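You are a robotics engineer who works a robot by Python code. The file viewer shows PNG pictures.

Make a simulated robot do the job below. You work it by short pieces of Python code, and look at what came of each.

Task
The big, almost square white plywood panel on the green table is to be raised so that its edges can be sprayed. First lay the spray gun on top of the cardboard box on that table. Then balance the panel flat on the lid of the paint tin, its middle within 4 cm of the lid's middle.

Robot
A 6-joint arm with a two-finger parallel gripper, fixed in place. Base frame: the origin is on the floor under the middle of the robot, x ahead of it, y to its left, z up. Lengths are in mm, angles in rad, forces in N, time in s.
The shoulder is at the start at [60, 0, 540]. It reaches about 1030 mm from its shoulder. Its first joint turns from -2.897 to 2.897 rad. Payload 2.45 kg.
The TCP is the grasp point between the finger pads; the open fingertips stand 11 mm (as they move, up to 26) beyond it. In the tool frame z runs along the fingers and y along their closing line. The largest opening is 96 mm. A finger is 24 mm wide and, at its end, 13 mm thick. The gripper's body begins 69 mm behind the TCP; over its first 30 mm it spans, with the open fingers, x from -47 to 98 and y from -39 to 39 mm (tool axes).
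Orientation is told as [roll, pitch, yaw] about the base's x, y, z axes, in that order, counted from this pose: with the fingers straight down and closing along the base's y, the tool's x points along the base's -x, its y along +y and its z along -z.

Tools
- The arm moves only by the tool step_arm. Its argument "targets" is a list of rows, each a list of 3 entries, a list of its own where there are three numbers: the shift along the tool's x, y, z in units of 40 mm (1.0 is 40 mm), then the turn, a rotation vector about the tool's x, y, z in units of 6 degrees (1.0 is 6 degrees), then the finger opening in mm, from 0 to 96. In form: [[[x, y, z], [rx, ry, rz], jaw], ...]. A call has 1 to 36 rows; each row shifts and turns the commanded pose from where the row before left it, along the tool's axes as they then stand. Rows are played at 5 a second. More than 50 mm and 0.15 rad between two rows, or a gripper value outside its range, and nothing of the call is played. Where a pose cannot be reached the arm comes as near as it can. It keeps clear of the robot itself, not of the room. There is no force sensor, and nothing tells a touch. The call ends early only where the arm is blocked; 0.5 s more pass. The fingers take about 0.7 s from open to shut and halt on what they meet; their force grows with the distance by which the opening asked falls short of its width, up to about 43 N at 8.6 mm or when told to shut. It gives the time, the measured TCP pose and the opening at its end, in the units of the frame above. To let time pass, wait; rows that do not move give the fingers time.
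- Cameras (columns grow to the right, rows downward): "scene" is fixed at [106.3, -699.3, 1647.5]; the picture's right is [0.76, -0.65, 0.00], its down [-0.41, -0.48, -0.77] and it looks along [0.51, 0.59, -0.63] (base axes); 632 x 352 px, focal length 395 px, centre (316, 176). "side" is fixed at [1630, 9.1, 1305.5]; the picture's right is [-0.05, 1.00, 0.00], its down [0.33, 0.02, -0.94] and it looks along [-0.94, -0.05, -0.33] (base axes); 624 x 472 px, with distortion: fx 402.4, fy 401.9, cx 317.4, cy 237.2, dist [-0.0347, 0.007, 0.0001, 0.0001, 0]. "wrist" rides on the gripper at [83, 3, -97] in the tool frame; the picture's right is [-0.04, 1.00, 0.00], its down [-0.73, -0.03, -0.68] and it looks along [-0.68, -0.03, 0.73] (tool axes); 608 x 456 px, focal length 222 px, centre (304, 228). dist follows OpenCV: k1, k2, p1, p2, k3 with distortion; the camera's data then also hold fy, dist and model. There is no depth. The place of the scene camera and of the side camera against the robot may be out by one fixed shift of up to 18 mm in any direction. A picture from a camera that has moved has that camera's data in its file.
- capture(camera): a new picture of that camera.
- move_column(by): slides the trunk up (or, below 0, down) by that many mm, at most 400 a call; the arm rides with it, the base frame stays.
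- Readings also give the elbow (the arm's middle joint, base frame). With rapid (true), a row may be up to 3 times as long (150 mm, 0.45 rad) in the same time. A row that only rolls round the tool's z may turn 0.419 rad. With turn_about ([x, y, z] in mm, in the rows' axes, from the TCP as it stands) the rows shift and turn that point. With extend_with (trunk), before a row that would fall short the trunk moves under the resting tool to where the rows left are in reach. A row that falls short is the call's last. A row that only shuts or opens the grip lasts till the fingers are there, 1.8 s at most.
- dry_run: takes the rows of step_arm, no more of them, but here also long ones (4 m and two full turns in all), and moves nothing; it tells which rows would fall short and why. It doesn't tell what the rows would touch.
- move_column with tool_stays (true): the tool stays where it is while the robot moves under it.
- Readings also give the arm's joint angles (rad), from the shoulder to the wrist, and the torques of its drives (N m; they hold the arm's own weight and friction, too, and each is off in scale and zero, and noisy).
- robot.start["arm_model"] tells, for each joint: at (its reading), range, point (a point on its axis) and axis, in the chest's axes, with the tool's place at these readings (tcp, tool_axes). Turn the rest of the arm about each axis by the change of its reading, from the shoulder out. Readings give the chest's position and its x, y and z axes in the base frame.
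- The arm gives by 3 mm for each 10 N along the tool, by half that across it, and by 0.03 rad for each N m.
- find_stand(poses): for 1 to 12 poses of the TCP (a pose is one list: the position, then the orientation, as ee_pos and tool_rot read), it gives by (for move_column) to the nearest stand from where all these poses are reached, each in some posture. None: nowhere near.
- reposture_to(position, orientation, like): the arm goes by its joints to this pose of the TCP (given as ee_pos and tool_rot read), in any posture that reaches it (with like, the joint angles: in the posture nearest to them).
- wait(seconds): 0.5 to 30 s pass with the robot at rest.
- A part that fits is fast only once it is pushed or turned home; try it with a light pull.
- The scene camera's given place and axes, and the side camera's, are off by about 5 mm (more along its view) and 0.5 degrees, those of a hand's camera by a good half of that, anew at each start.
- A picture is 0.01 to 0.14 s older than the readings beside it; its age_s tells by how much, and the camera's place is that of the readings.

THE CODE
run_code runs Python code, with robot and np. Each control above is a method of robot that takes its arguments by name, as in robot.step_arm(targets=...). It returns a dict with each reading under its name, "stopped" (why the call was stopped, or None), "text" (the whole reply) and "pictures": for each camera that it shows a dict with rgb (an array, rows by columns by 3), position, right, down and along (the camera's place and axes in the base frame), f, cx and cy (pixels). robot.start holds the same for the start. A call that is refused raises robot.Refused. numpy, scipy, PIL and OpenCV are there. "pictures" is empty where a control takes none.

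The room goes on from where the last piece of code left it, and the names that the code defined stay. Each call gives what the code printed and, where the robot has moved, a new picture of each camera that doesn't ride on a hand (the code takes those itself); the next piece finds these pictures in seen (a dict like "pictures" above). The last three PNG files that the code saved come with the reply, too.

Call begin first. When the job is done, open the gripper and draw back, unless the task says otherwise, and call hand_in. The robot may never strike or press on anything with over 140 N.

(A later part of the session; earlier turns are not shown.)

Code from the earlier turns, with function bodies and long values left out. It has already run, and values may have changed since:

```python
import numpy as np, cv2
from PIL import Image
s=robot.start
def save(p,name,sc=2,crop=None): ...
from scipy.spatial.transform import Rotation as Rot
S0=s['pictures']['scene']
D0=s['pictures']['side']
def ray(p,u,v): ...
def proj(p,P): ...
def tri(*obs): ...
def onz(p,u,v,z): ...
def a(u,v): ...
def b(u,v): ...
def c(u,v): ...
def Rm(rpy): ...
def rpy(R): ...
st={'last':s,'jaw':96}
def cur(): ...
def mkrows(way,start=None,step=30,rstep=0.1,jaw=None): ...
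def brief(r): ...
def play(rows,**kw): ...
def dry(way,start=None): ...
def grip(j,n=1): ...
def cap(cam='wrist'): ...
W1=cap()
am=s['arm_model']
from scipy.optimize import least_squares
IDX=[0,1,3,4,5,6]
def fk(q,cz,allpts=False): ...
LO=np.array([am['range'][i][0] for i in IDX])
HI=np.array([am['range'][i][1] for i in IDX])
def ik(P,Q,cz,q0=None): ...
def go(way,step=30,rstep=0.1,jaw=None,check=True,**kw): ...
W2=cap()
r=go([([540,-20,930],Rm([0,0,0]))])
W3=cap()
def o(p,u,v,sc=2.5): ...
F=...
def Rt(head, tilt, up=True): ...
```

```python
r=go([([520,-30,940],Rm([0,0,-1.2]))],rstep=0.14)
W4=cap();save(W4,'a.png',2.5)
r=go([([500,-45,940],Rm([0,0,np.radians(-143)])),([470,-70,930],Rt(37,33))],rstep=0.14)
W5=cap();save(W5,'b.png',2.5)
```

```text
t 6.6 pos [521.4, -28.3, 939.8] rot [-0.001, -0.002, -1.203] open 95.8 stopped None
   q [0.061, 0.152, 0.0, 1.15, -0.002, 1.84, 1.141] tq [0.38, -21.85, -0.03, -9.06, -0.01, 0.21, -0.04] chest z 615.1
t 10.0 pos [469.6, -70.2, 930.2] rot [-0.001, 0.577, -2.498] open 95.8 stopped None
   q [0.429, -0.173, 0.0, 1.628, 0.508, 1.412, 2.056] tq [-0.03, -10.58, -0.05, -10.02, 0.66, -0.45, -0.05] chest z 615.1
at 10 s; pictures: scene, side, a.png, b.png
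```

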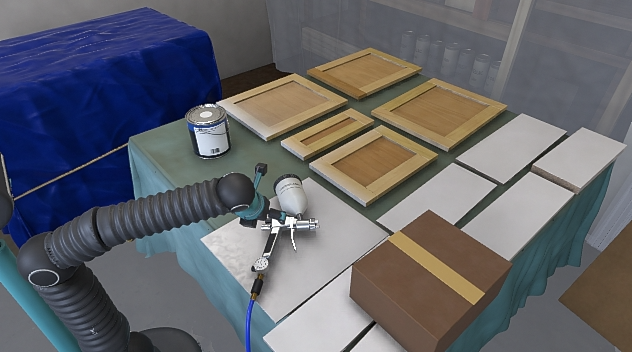

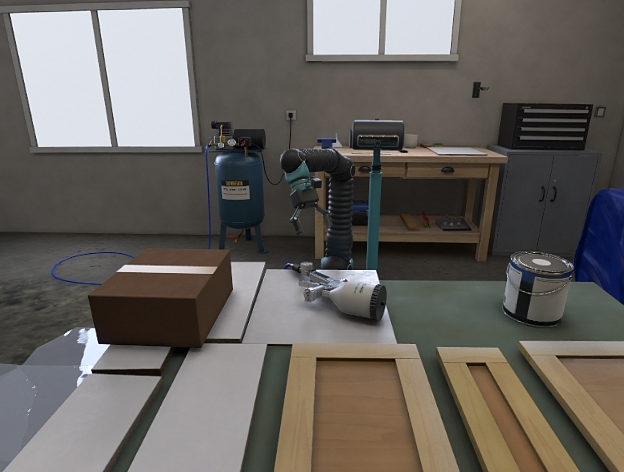

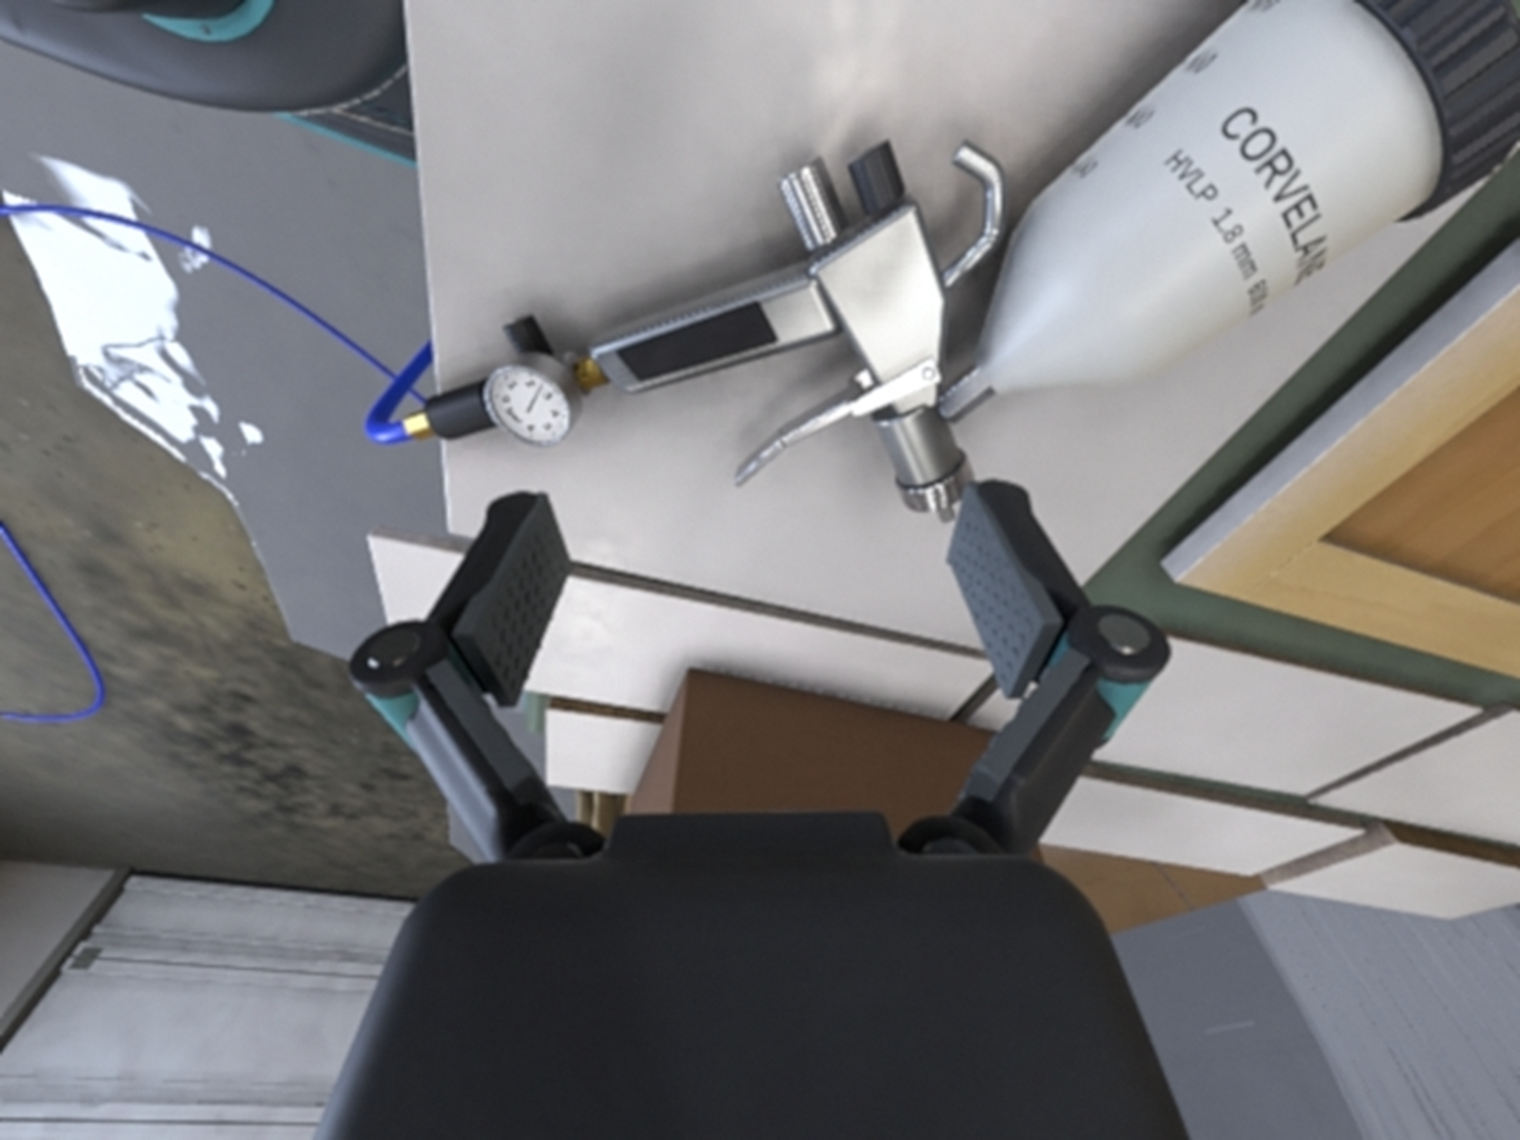

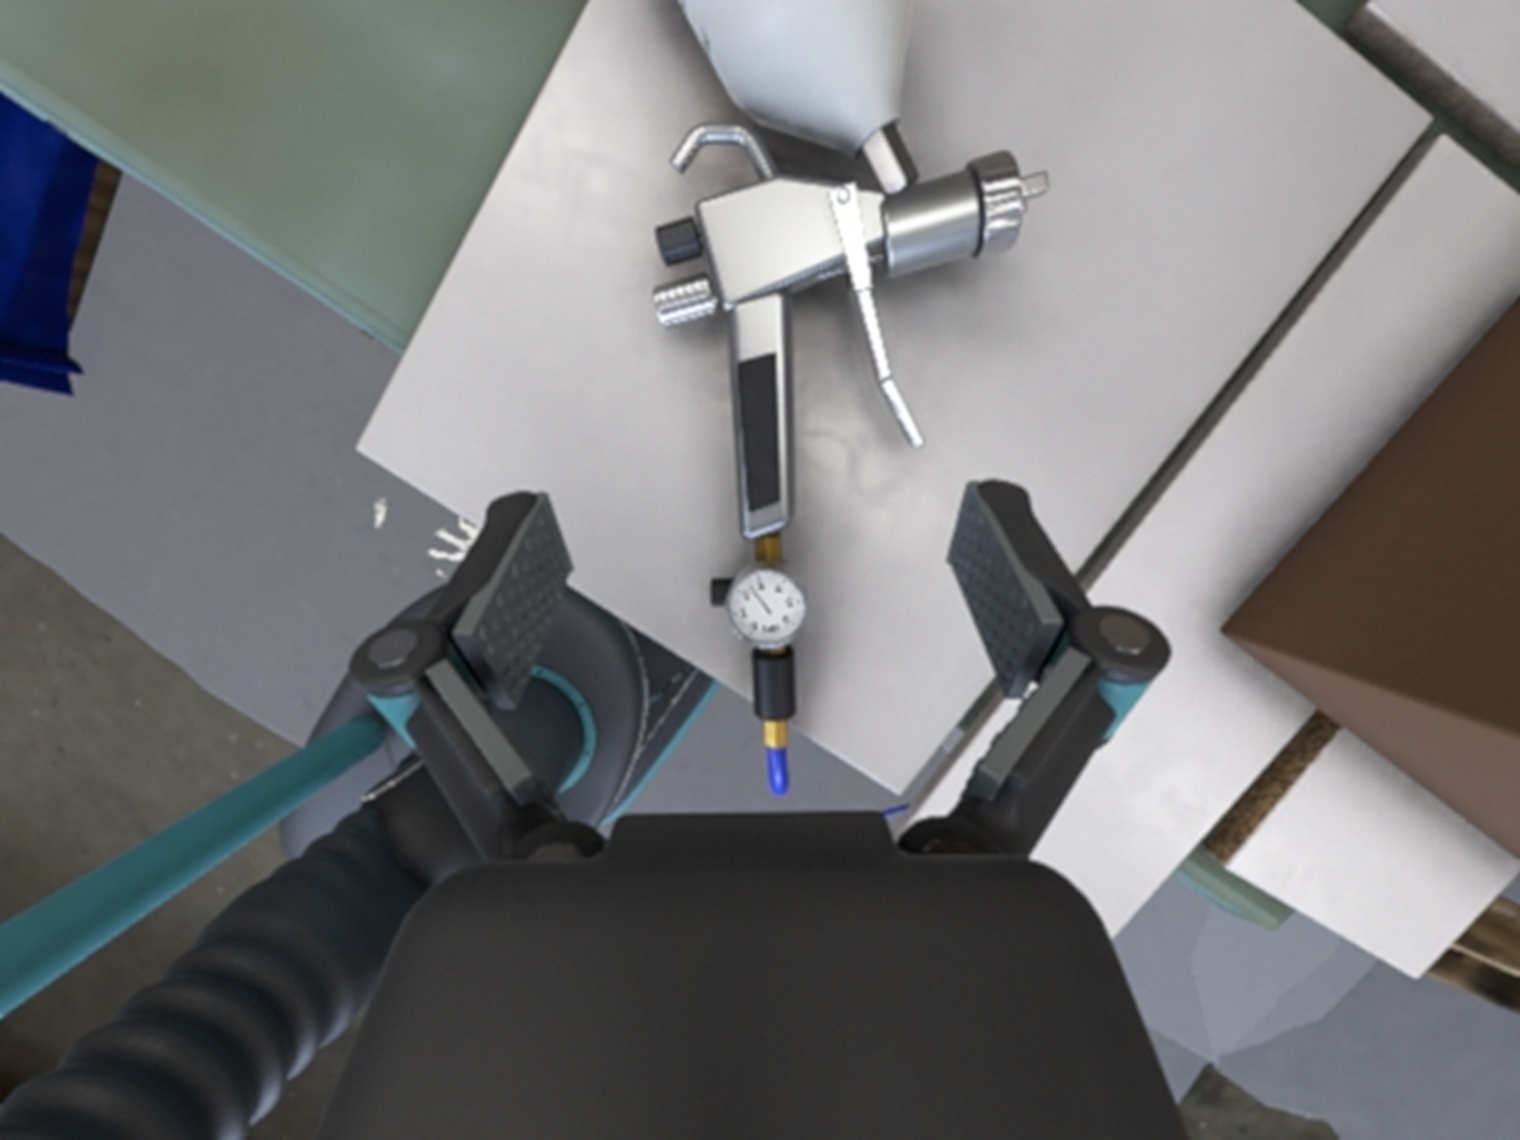

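```python
F['A']+=[o(W5,356,449)]
F['D']+=[o(W5,900,795)]
F['C']=[o(W1,545,724),o(W2,563,658),o(W5,1433,119)]
F['gauge']=[o(W1,549,311),o(W2,588,261),o(W4,527,404),o(W5,766,607)]
F['grip black low-left']+=[o(W4,640,381),o(W5,779,504)]
F['grip black low-right']+=[o(W4,615,350),o(W5,751,511)]
F['grip black up-left']+=[o(W4,778,340),o(W5,776,353)]
F['grip black up-right']+=[o(W4,759,300),o(W5,739,361)]
F['body rear bottom']+=[o(W4,812,270),o(W5,727,305)]
F['body rear top']+=[o(W4,912,205),o(W5,699,204)]
F['trigger tip']+=[o(W4,738,483),o(W5,919,443)]
F['box bot NL']+=[o(W4,691,669),o(W5,1222,630)]
F['pivot']=[o(W3,766,463),o(W4,929,373),o(W5,843,196)]
F['hose brass']+=[o(W4,405,430),o(W5,776,747)]
def adj(p,x):
    if p is S0 or p is D0: return p
    q=dict(p);Rc=np.c_[p['right'],p['down'],p['along']]
    Rn=Rc@Rot.from_rotvec(x[3:6]).as_matrix()
    q['position']=p['position']+Rc@x[:3];q['right'],q['down'],q['along']=Rn.T
    return q
def BA(F):
    keys=list(F);X0=np.array([tri(*F[k])[0] for k in keys])
    def f(x):
        res=list(x[:3]/3)+list(x[3:6]/0.005)
        for i,k in enumerate(keys):
            for p,u,v in F[k]: res+=list((proj(adj(p,x),x[6+3*i:9+3*i])-[u,v])/0.6)
        return np.array(res)
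    r=least_squares(f,np.r_[np.zeros(6),X0.ravel()],loss='soft_l1',x_scale='jac')
    print('cam',r.x[:3].round(1),np.degrees(r.x[3:6]).round(2),'rms',np.sqrt(np.mean(r.fun**2))*0.6)
    return r.x[:6],{k:r.x[6+3*i:9+3*i] for i,k in enumerate(keys)}
CX,PT=BA(F)
for k,v in PT.items(): print(k,v.round(1))
def ortho(p,z,x0,x1,y0,y1,sc=3,grid=50):
    # picture: up = +x, left = +y
    xs=x1-np.arange(int((x1-x0)*sc))/sc;ys=y1-np.arange(int((y1-y0)*sc))/sc
    X,Y=np.meshgrid(xs,ys,indexing='ij');d=np.stack([X,Y,np.full_like(X,z)],-1)-p['position']
    zz=d@p['along'];x=d@p['right']/zz;y=d@p['down']/zz
    if 'dist' in p:
        k=p['dist'];r2=x*x+y*y;g=1+k[0]*r2+k[1]*r2*r2;x*=g;y*=g
    im=cv2.remap(np.ascontiguousarray(p['rgb']),(p['cx']+p['f']*x).astype('f4'),(p['cy']+p.get('fy',p['f'])*y).astype('f4'),cv2.INTER_CUBIC)
    im[zz<0]=0
    if grid:
        for gx in range(int(np.ceil(x0/grid))*grid,int(x1)+1,grid):
            v=int((x1-gx)*sc);cv2.line(im,(0,v),(im.shape[1],v),(255,80,80),1);cv2.putText(im,str(gx),(2,v-2),0,0.5,(255,255,0),1)
        for gy in range(int(np.ceil(y0/grid))*grid,int(y1)+1,grid):
            u=int((y1-gy)*sc);cv2.line(im,(u,0),(u,im.shape[0]),(255,80,80),1);cv2.putText(im,str(gy),(u+2,14),0,0.5,(255,255,0),1)
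    return im
Image.fromarray(ortho(adj(W5,CX),785,340,740,-200,170)).save('a.png')
Image.fromarray(ortho(adj(W4,CX),785,340,740,-200,170)).save('b.png')
```

```text
cam [-0.8 -2.9  1.7] [-0.22  0.63 -0.18] rms 0.5363747312017773
A [365.2 133.5 742.5]
D [ 376.2 -238.1  742.7]
C [ 814.2 -227.5  744.3]
gauge [432.7 -97.8 791.5]
grip black low-left [478.8 -72.8 783.4]
grip black low-right [466.4 -63.7 780.5]
grip black up-left [532.6 -32.2 789.2]
grip black up-right [520.1 -20.5 785.8]
body rear bottom [537.3  -1.5 784.4]
body rear top [563.3  31.4 788.6]
trigger tip [ 539.8 -111.7  783.2]
nozzle [653.9 -86.2 794.5]
cup neck [623.1 -16.  796.3]
hook [575.8  52.  778. ]
box top NL [ 560.1 -307.7  884.9]
box bot NL [ 561.9 -310.5  758.7]
box top FL [ 869.5 -320.6  877.8]
hose brass [ 363.1 -152.8  759.5]
pivot [598.1 -20.1 799.1]
at 10 s; pictures: a.png, b.png
```

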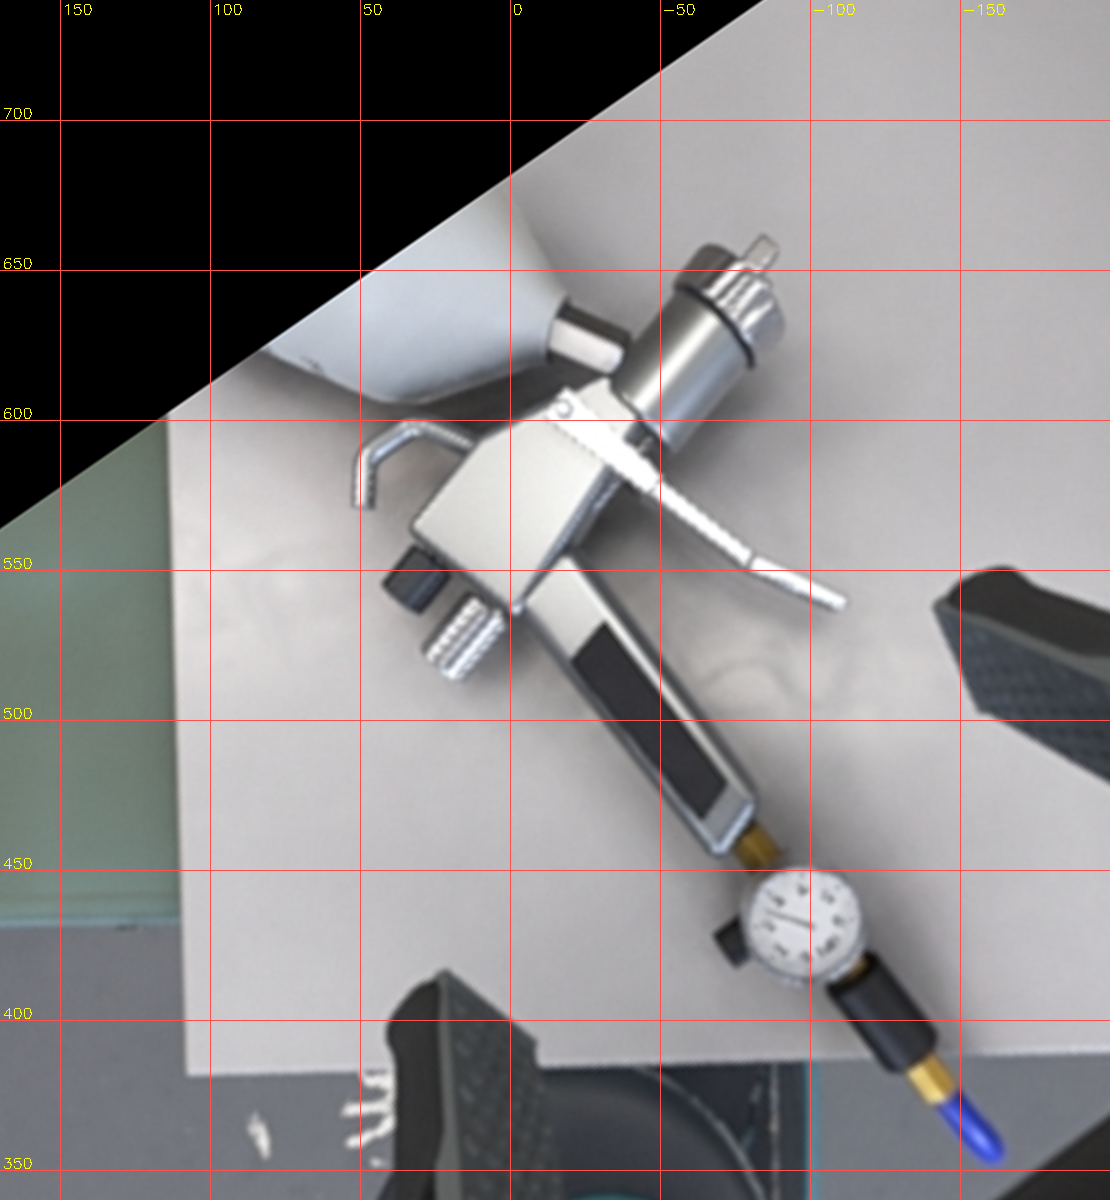

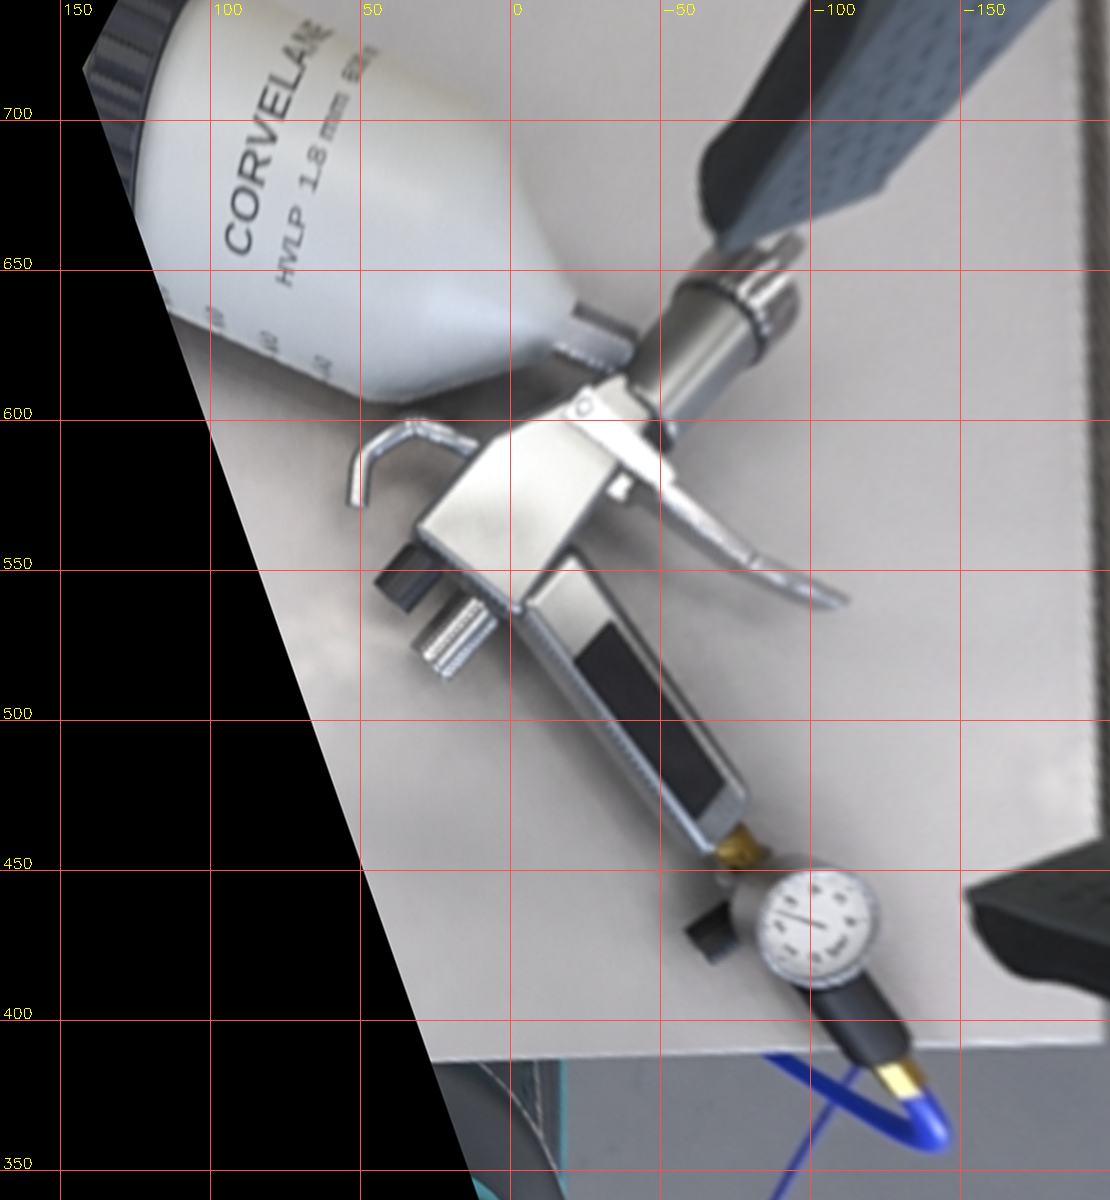

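```python
_cap=cap
def cap(cam='wrist'):
    p=robot.capture(camera=cam)['pictures'][cam]
    return p
def nz(v): v=np.array(v,float);return v/np.linalg.norm(v)
u=nz((PT['grip black up-left']+PT['grip black up-right'])-(PT['grip black low-left']+PT['grip black low-right']))
h=np.arctan2(u[1],u[0]);print(np.degrees(h),np.degrees(np.arcsin(u[2])))
v0=np.array([np.sin(h),-np.cos(h),0]);n0=np.cross(v0,u)
ro=np.radians(10)
v=np.cos(ro)*v0+np.sin(ro)*n0;n=np.cross(v,u);print(u,v,n)
ph=np.radians(28)
z=np.sin(ph)*u-np.cos(ph)*n;x=np.cos(ph)*u+np.sin(ph)*n
RG=np.c_[x,np.cross(z,x),z]
HC=(PT['grip black up-left']+PT['grip black up-right'])/2-12*n-7*u
PG=HC-6*z;print(HC,PG,rpy(RG),ik(PG,RG,615))
grip(46)
r=go([(PG-110*z,RG),(PG-60*z,RG)],step=20)
W6=cap();im=W6['rgb'].copy();im=cv2.resize(im,None,fx=2.5,fy=2.5,interpolation=cv2.INTER_CUBIC)
def mark(im,p,P,col=(255,0,0),sc=2.5):
    q=(proj(p,P)+.5)*sc-.5;cv2.circle(im,(int(q[0]),int(q[1])),4,col,-1)
A6=adj(W6,CX)
for k in PT: mark(im,A6,PT[k])
p_,R_=cur()
for sy in(-23,23):
    for sx in(-12,12): mark(im,A6,p_+R_@[sx,sy,22],(0,255,0))
Image.fromarray(im).save('a.png')
```

```text
37.95947949710682 4.670194738252183
[0.78582822 0.61306181 0.08142005] [ 0.59461182 -0.78516431  0.17307164] [-0.17003173  0.08759126  0.98153807]
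[522.89084648 -31.65252124 775.18988715] [519.77652782 -32.91538079 780.16042083] [ 0.20595488  0.56178044 -2.38259749] (array([ 0.228, -0.16 ,  0.   ,  2.013,  0.449,  0.836,  1.987]), 0.0)
t 10.9 pos [469.8, -70.0, 930.1] rot [-0.002, 0.577, -2.496] open 46.3 stopped None
   q [0.429, -0.175, 0.0, 1.63, 0.51, 1.41, 2.054] tq [0.09, -11.12, -0.01, -9.86, 0.69, -0.36, -0.07] chest z 615.1
t 12.8 pos [487.0, -46.8, 830.3] rot [0.201, 0.557, -2.385] open 46.3 stopped None
   q [0.288, -0.239, 0.0, 1.951, 0.428, 0.993, 1.998] tq [-0.2, -9.26, -0.05, -10.59, 0.52, -0.73, -0.03] chest z 615.1
at 13 s; pictures: scene, side, a.png
```

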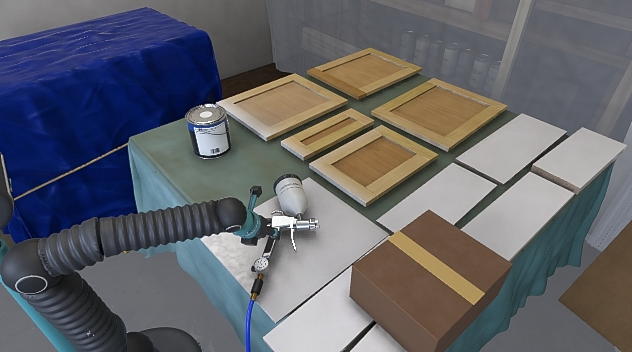

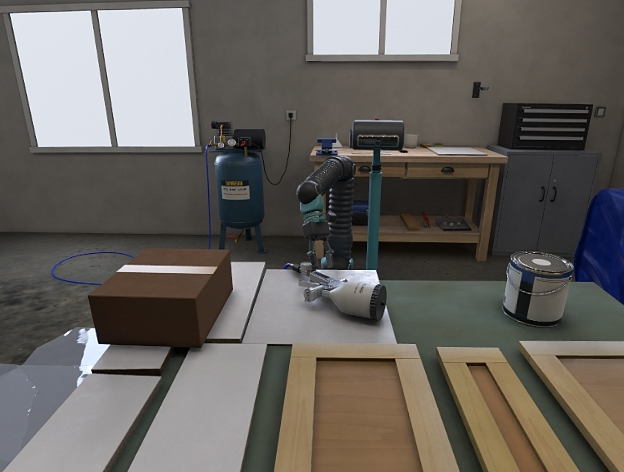

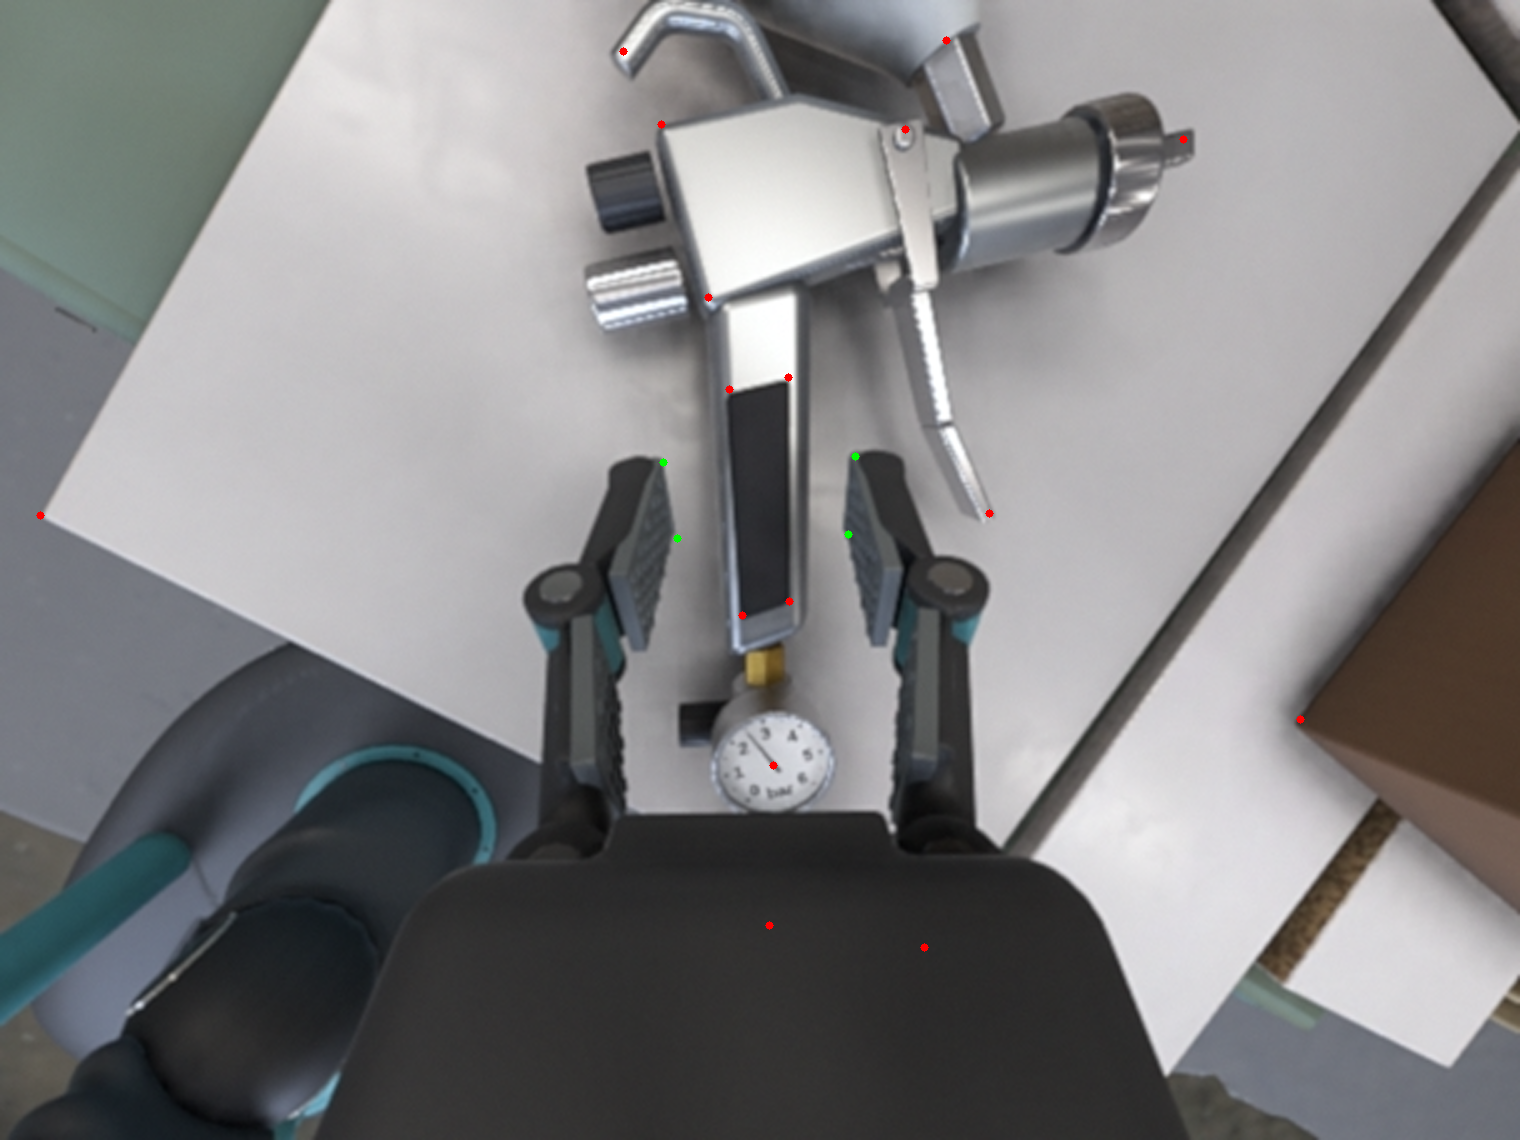

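```python
r=go([(PG-20*z,RG)],step=15)
r=go([(PG,RG)],step=8)
W7=cap();save(W7,'a.png',2.5)
```

```text
t 13.8 pos [510.1, -37.2, 796.3] rot [0.207, 0.564, -2.379] open 46.3 stopped None
   q [0.248, -0.185, 0.0, 1.995, 0.445, 0.881, 1.988] tq [0.46, -11.81, 0.07, -10.14, 0.55, -0.72, -0.12] chest z 615.1
t 14.7 pos [518.6, -31.9, 780.3] rot [0.209, 0.563, -2.39] open 46.3 stopped None
   q [0.223, -0.162, 0.0, 2.016, 0.445, 0.829, 1.998] tq [-0.22, -12.62, 0.03, -10.21, 0.4, -0.78, -0.03] chest z 615.1
at 15 s; pictures: scene, side, a.png
```

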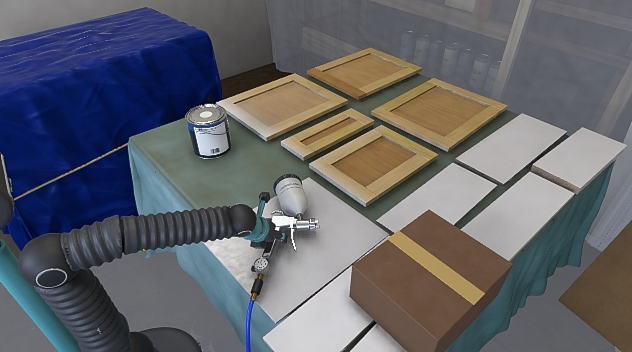

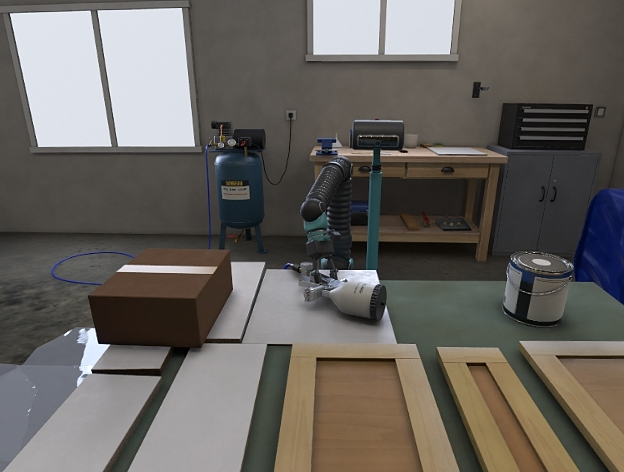

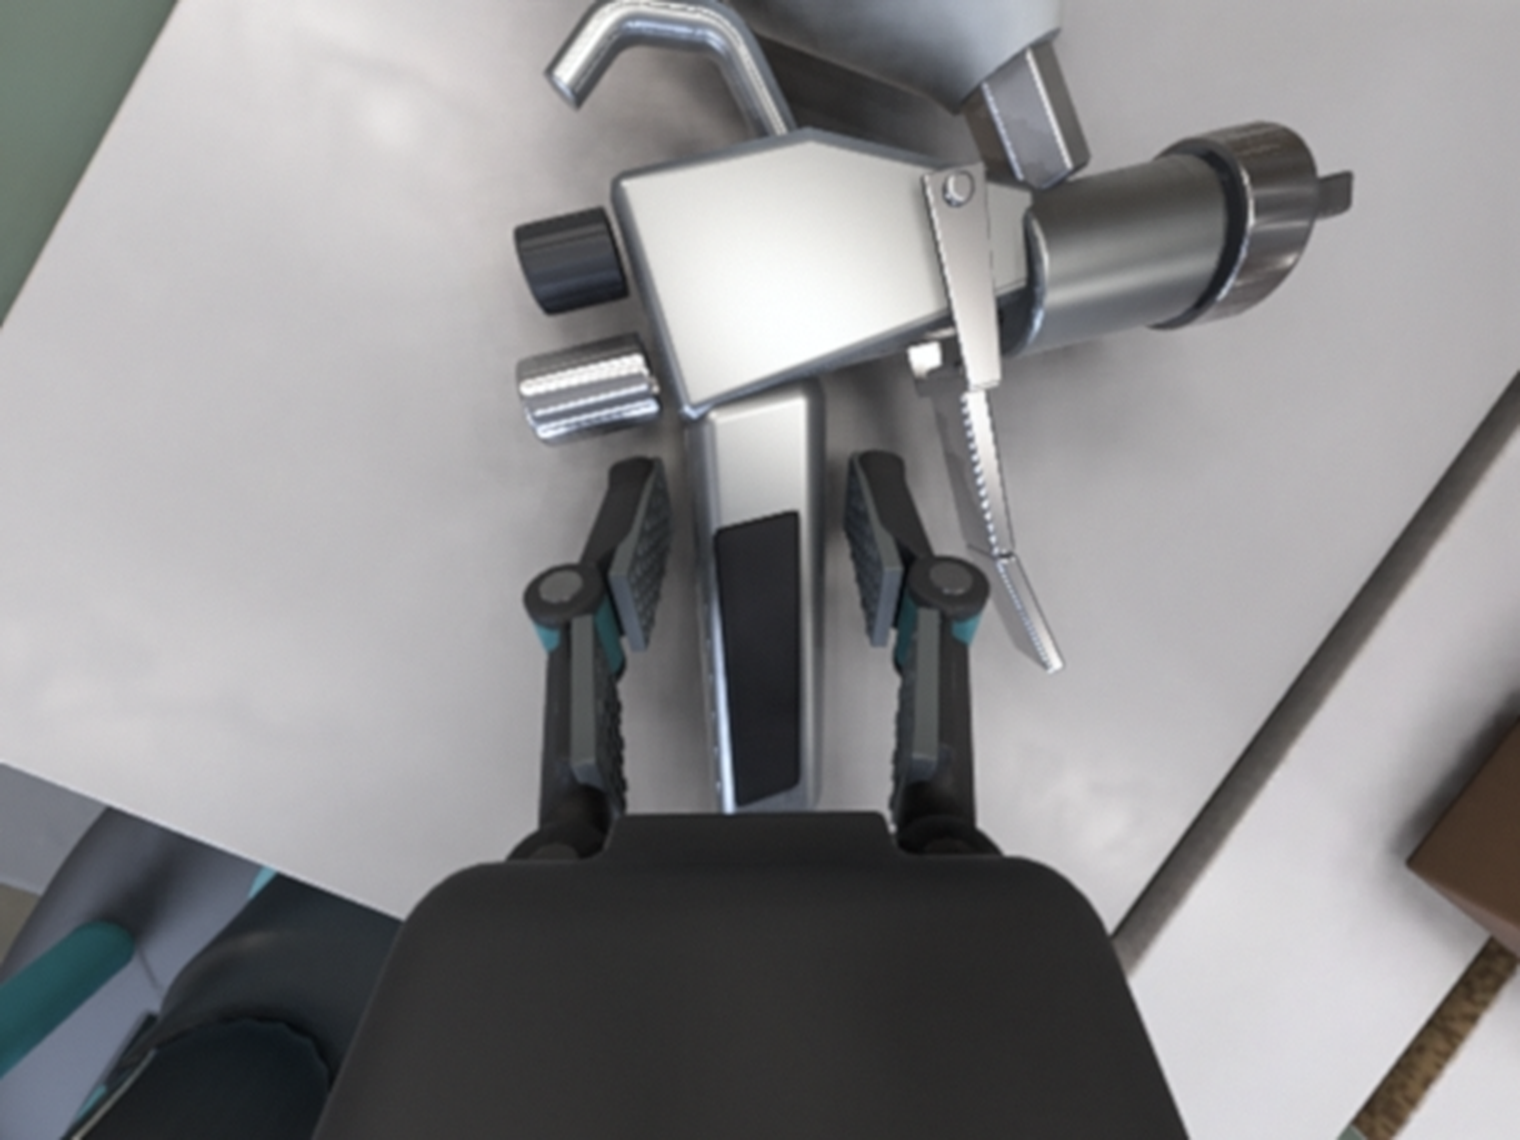

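```python
grip(32);grip(0)
W8=cap();save(W8,'a.png',1.5)
p_,R_=cur();PG2,RG2=p_.copy(),R_.copy()
r=go([(p_+[0,0,20],R_)],step=5)
W9=cap();save(W9,'b.png',1.5)
save(cap('side'),'c.png',5,(240,200,440,350))
```

```text
t 15.2 pos [518.5, -31.8, 780.3] rot [0.207, 0.563, -2.39] open 32.9 stopped None
   q [0.225, -0.162, 0.0, 2.014, 0.447, 0.831, 1.998] tq [0.35, -11.12, -0.05, -10.51, 0.48, -0.61, -0.09] chest z 615.1
t 16.4 pos [519.0, -31.4, 779.9] rot [0.2, 0.561, -2.383] open 31.1 stopped None
   q [0.225, -0.161, 0.0, 2.011, 0.449, 0.841, 1.99] tq [0.49, -12.6, -0.02, -12.23, 0.24, -2.08, 0.18] chest z 615.1
t 17.7 pos [519.7, -32.6, 800.7] rot [0.202, 0.562, -2.39] open 31.1 stopped None
   q [0.223, -0.166, 0.0, 1.965, 0.424, 0.881, 2.032] tq [0.4, -18.94, 0.03, -15.22, 1.27, -2.5, -0.06] chest z 615.1
at 19 s; pictures: scene, side, a.png, b.png, c.png
```

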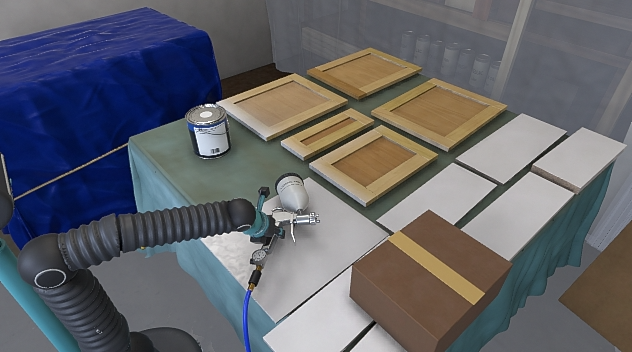

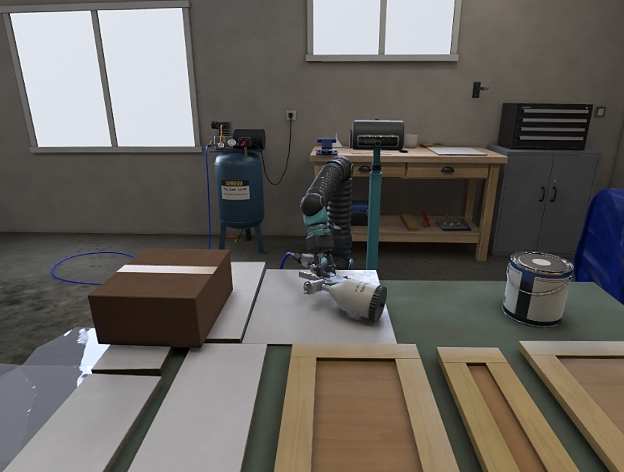

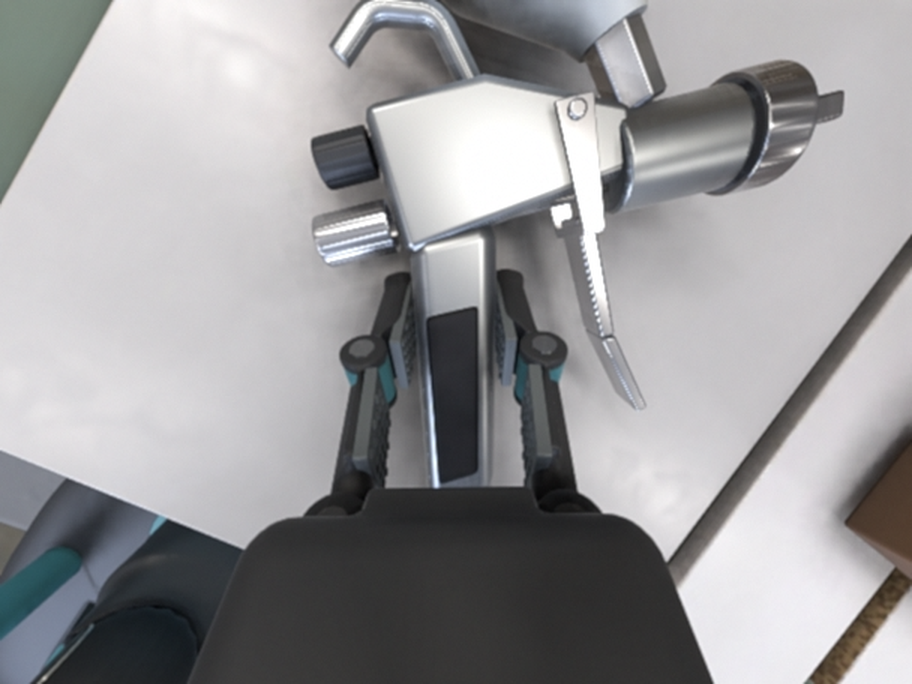

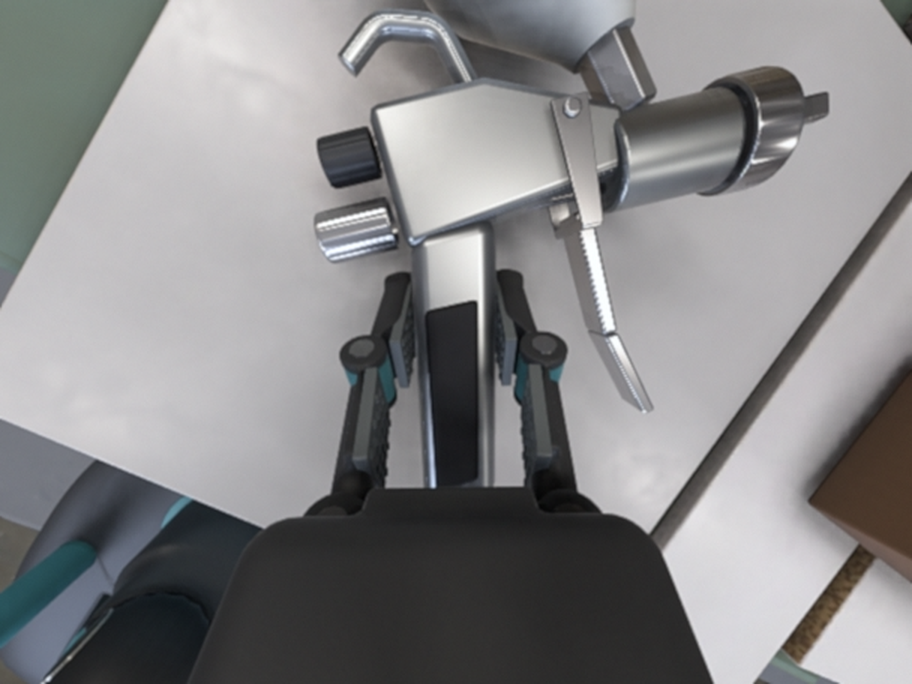

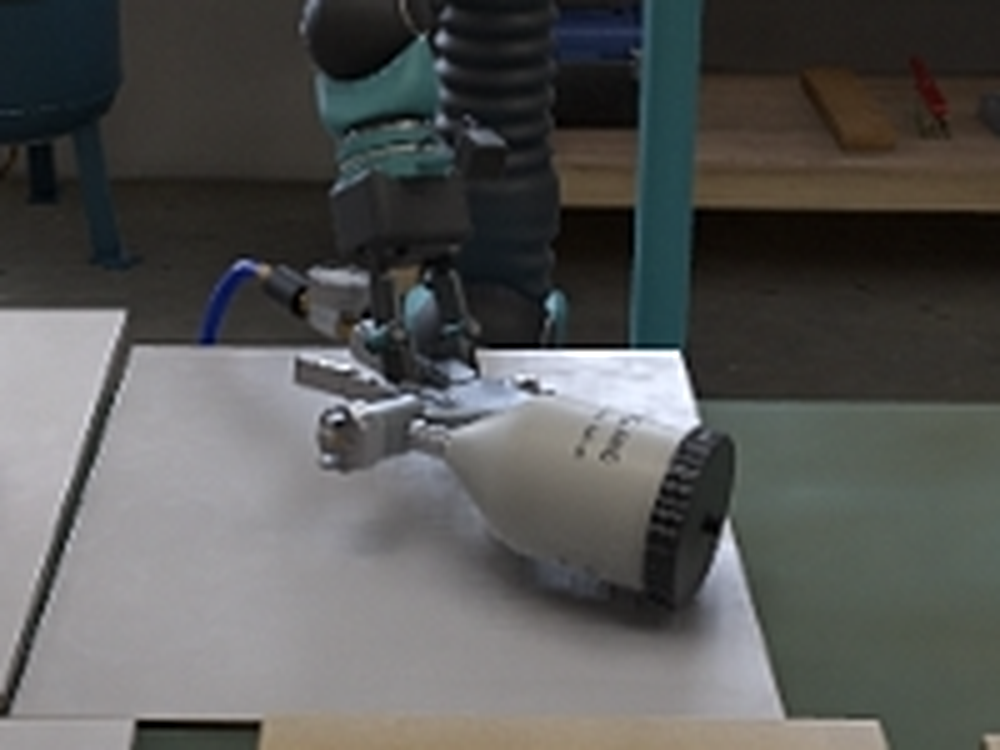

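```python
p_,R_=cur()
r=go([(p_+[0,0,25],R_)],step=5)
W10=cap();save(W10,'a.png',1.5)
save(cap('scene'),'b.png',6,(190,150,360,320))
save(cap('side'),'c.png',5,(240,200,440,350))
```

```text
t 20.0 pos [518.8, -33.1, 824.2] rot [0.212, 0.56, -2.384] open 31.1 stopped None
   q [0.223, -0.175, 0.0, 1.911, 0.401, 0.934, 2.059] tq [-0.28, -18.57, -0.02, -15.47, 1.24, -2.43, -0.03] chest z 615.1
at 20 s; pictures: scene, side, a.png, b.png, c.png
```

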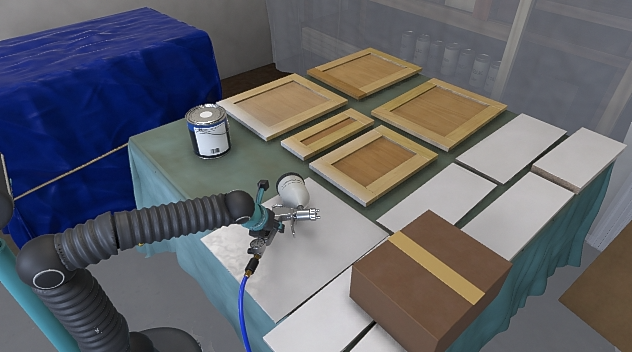

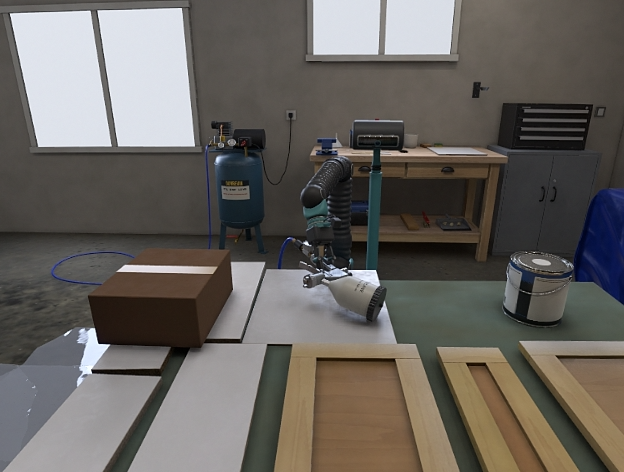

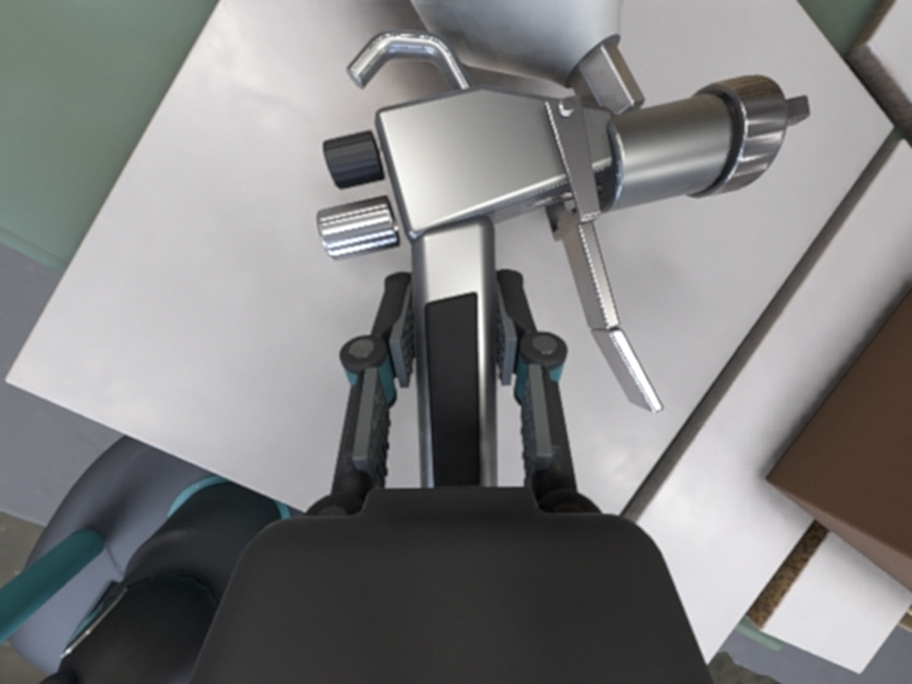

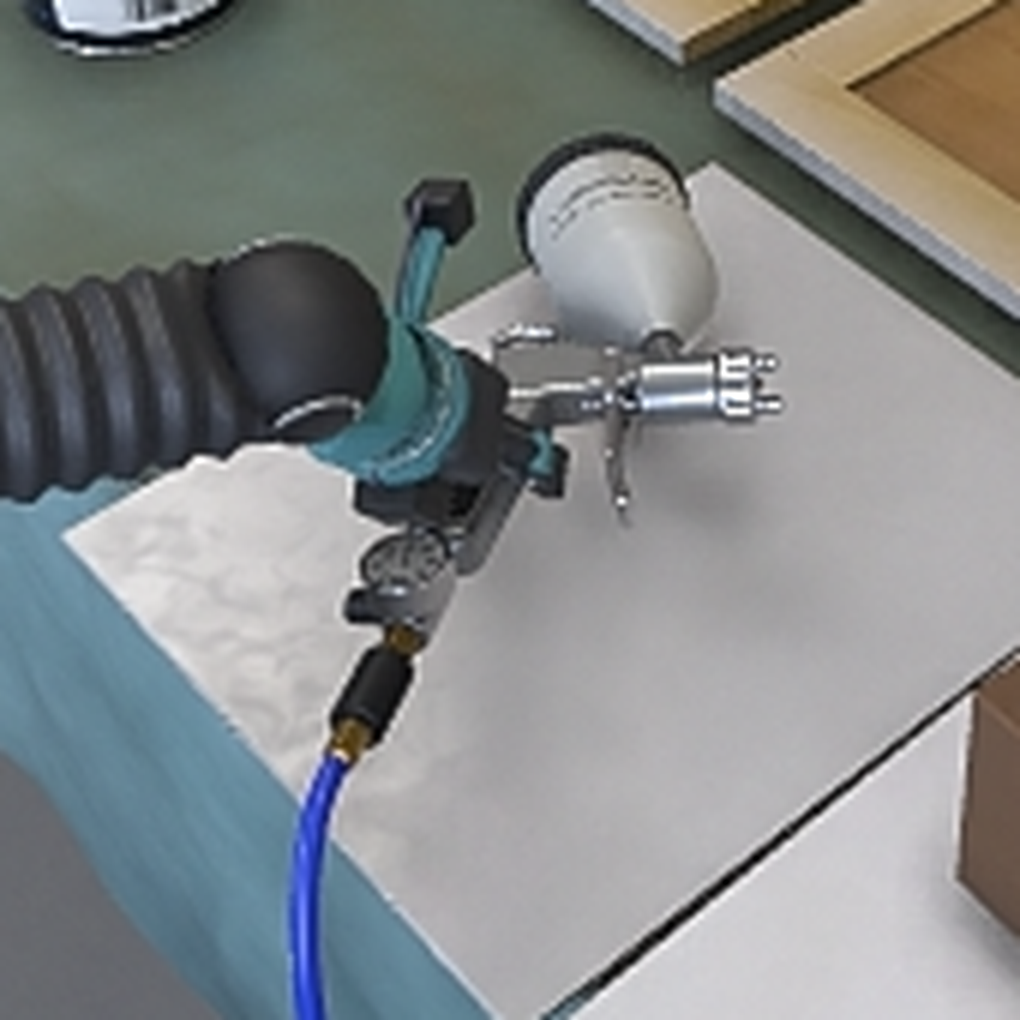

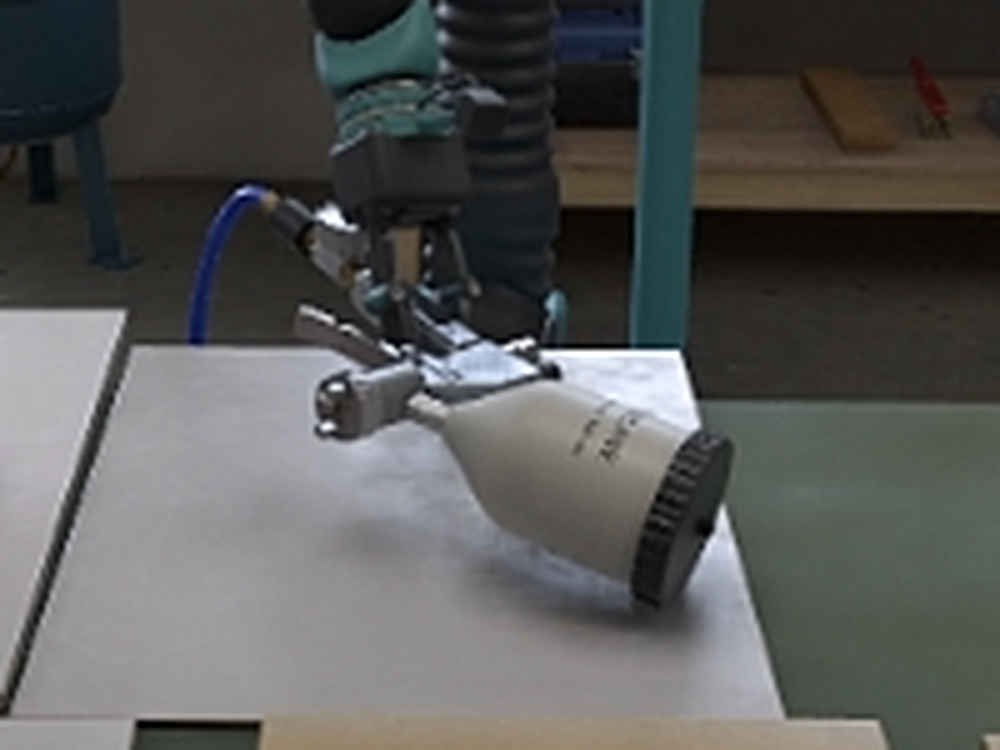

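```python
p_,R_=cur()
Rn=R_@Rot.from_rotvec([0,np.radians(10),0]).as_matrix()
pc=p_+R_@[0,0,6]
r=go([(pc-Rn@[0,0,6],Rn)],step=5,rstep=0.03)
W11=cap();save(W11,'a.png',1.5)
save(cap('scene'),'b.png',6,(190,150,360,320))
save(cap('side'),'c.png',5,(240,200,440,350))
```

```text
t 21.8 pos [520.7, -32.1, 822.4] rot [0.237, 0.727, -2.341] open 31.1 stopped None
   q [0.3, -0.206, 0.0, 1.998, 0.665, 0.864, 1.817] tq [0.41, -17.55, 0.01, -16.01, 2.23, -2.0, -0.08] chest z 615.1
at 22 s; pictures: scene, side, a.png, b.png, c.png
```

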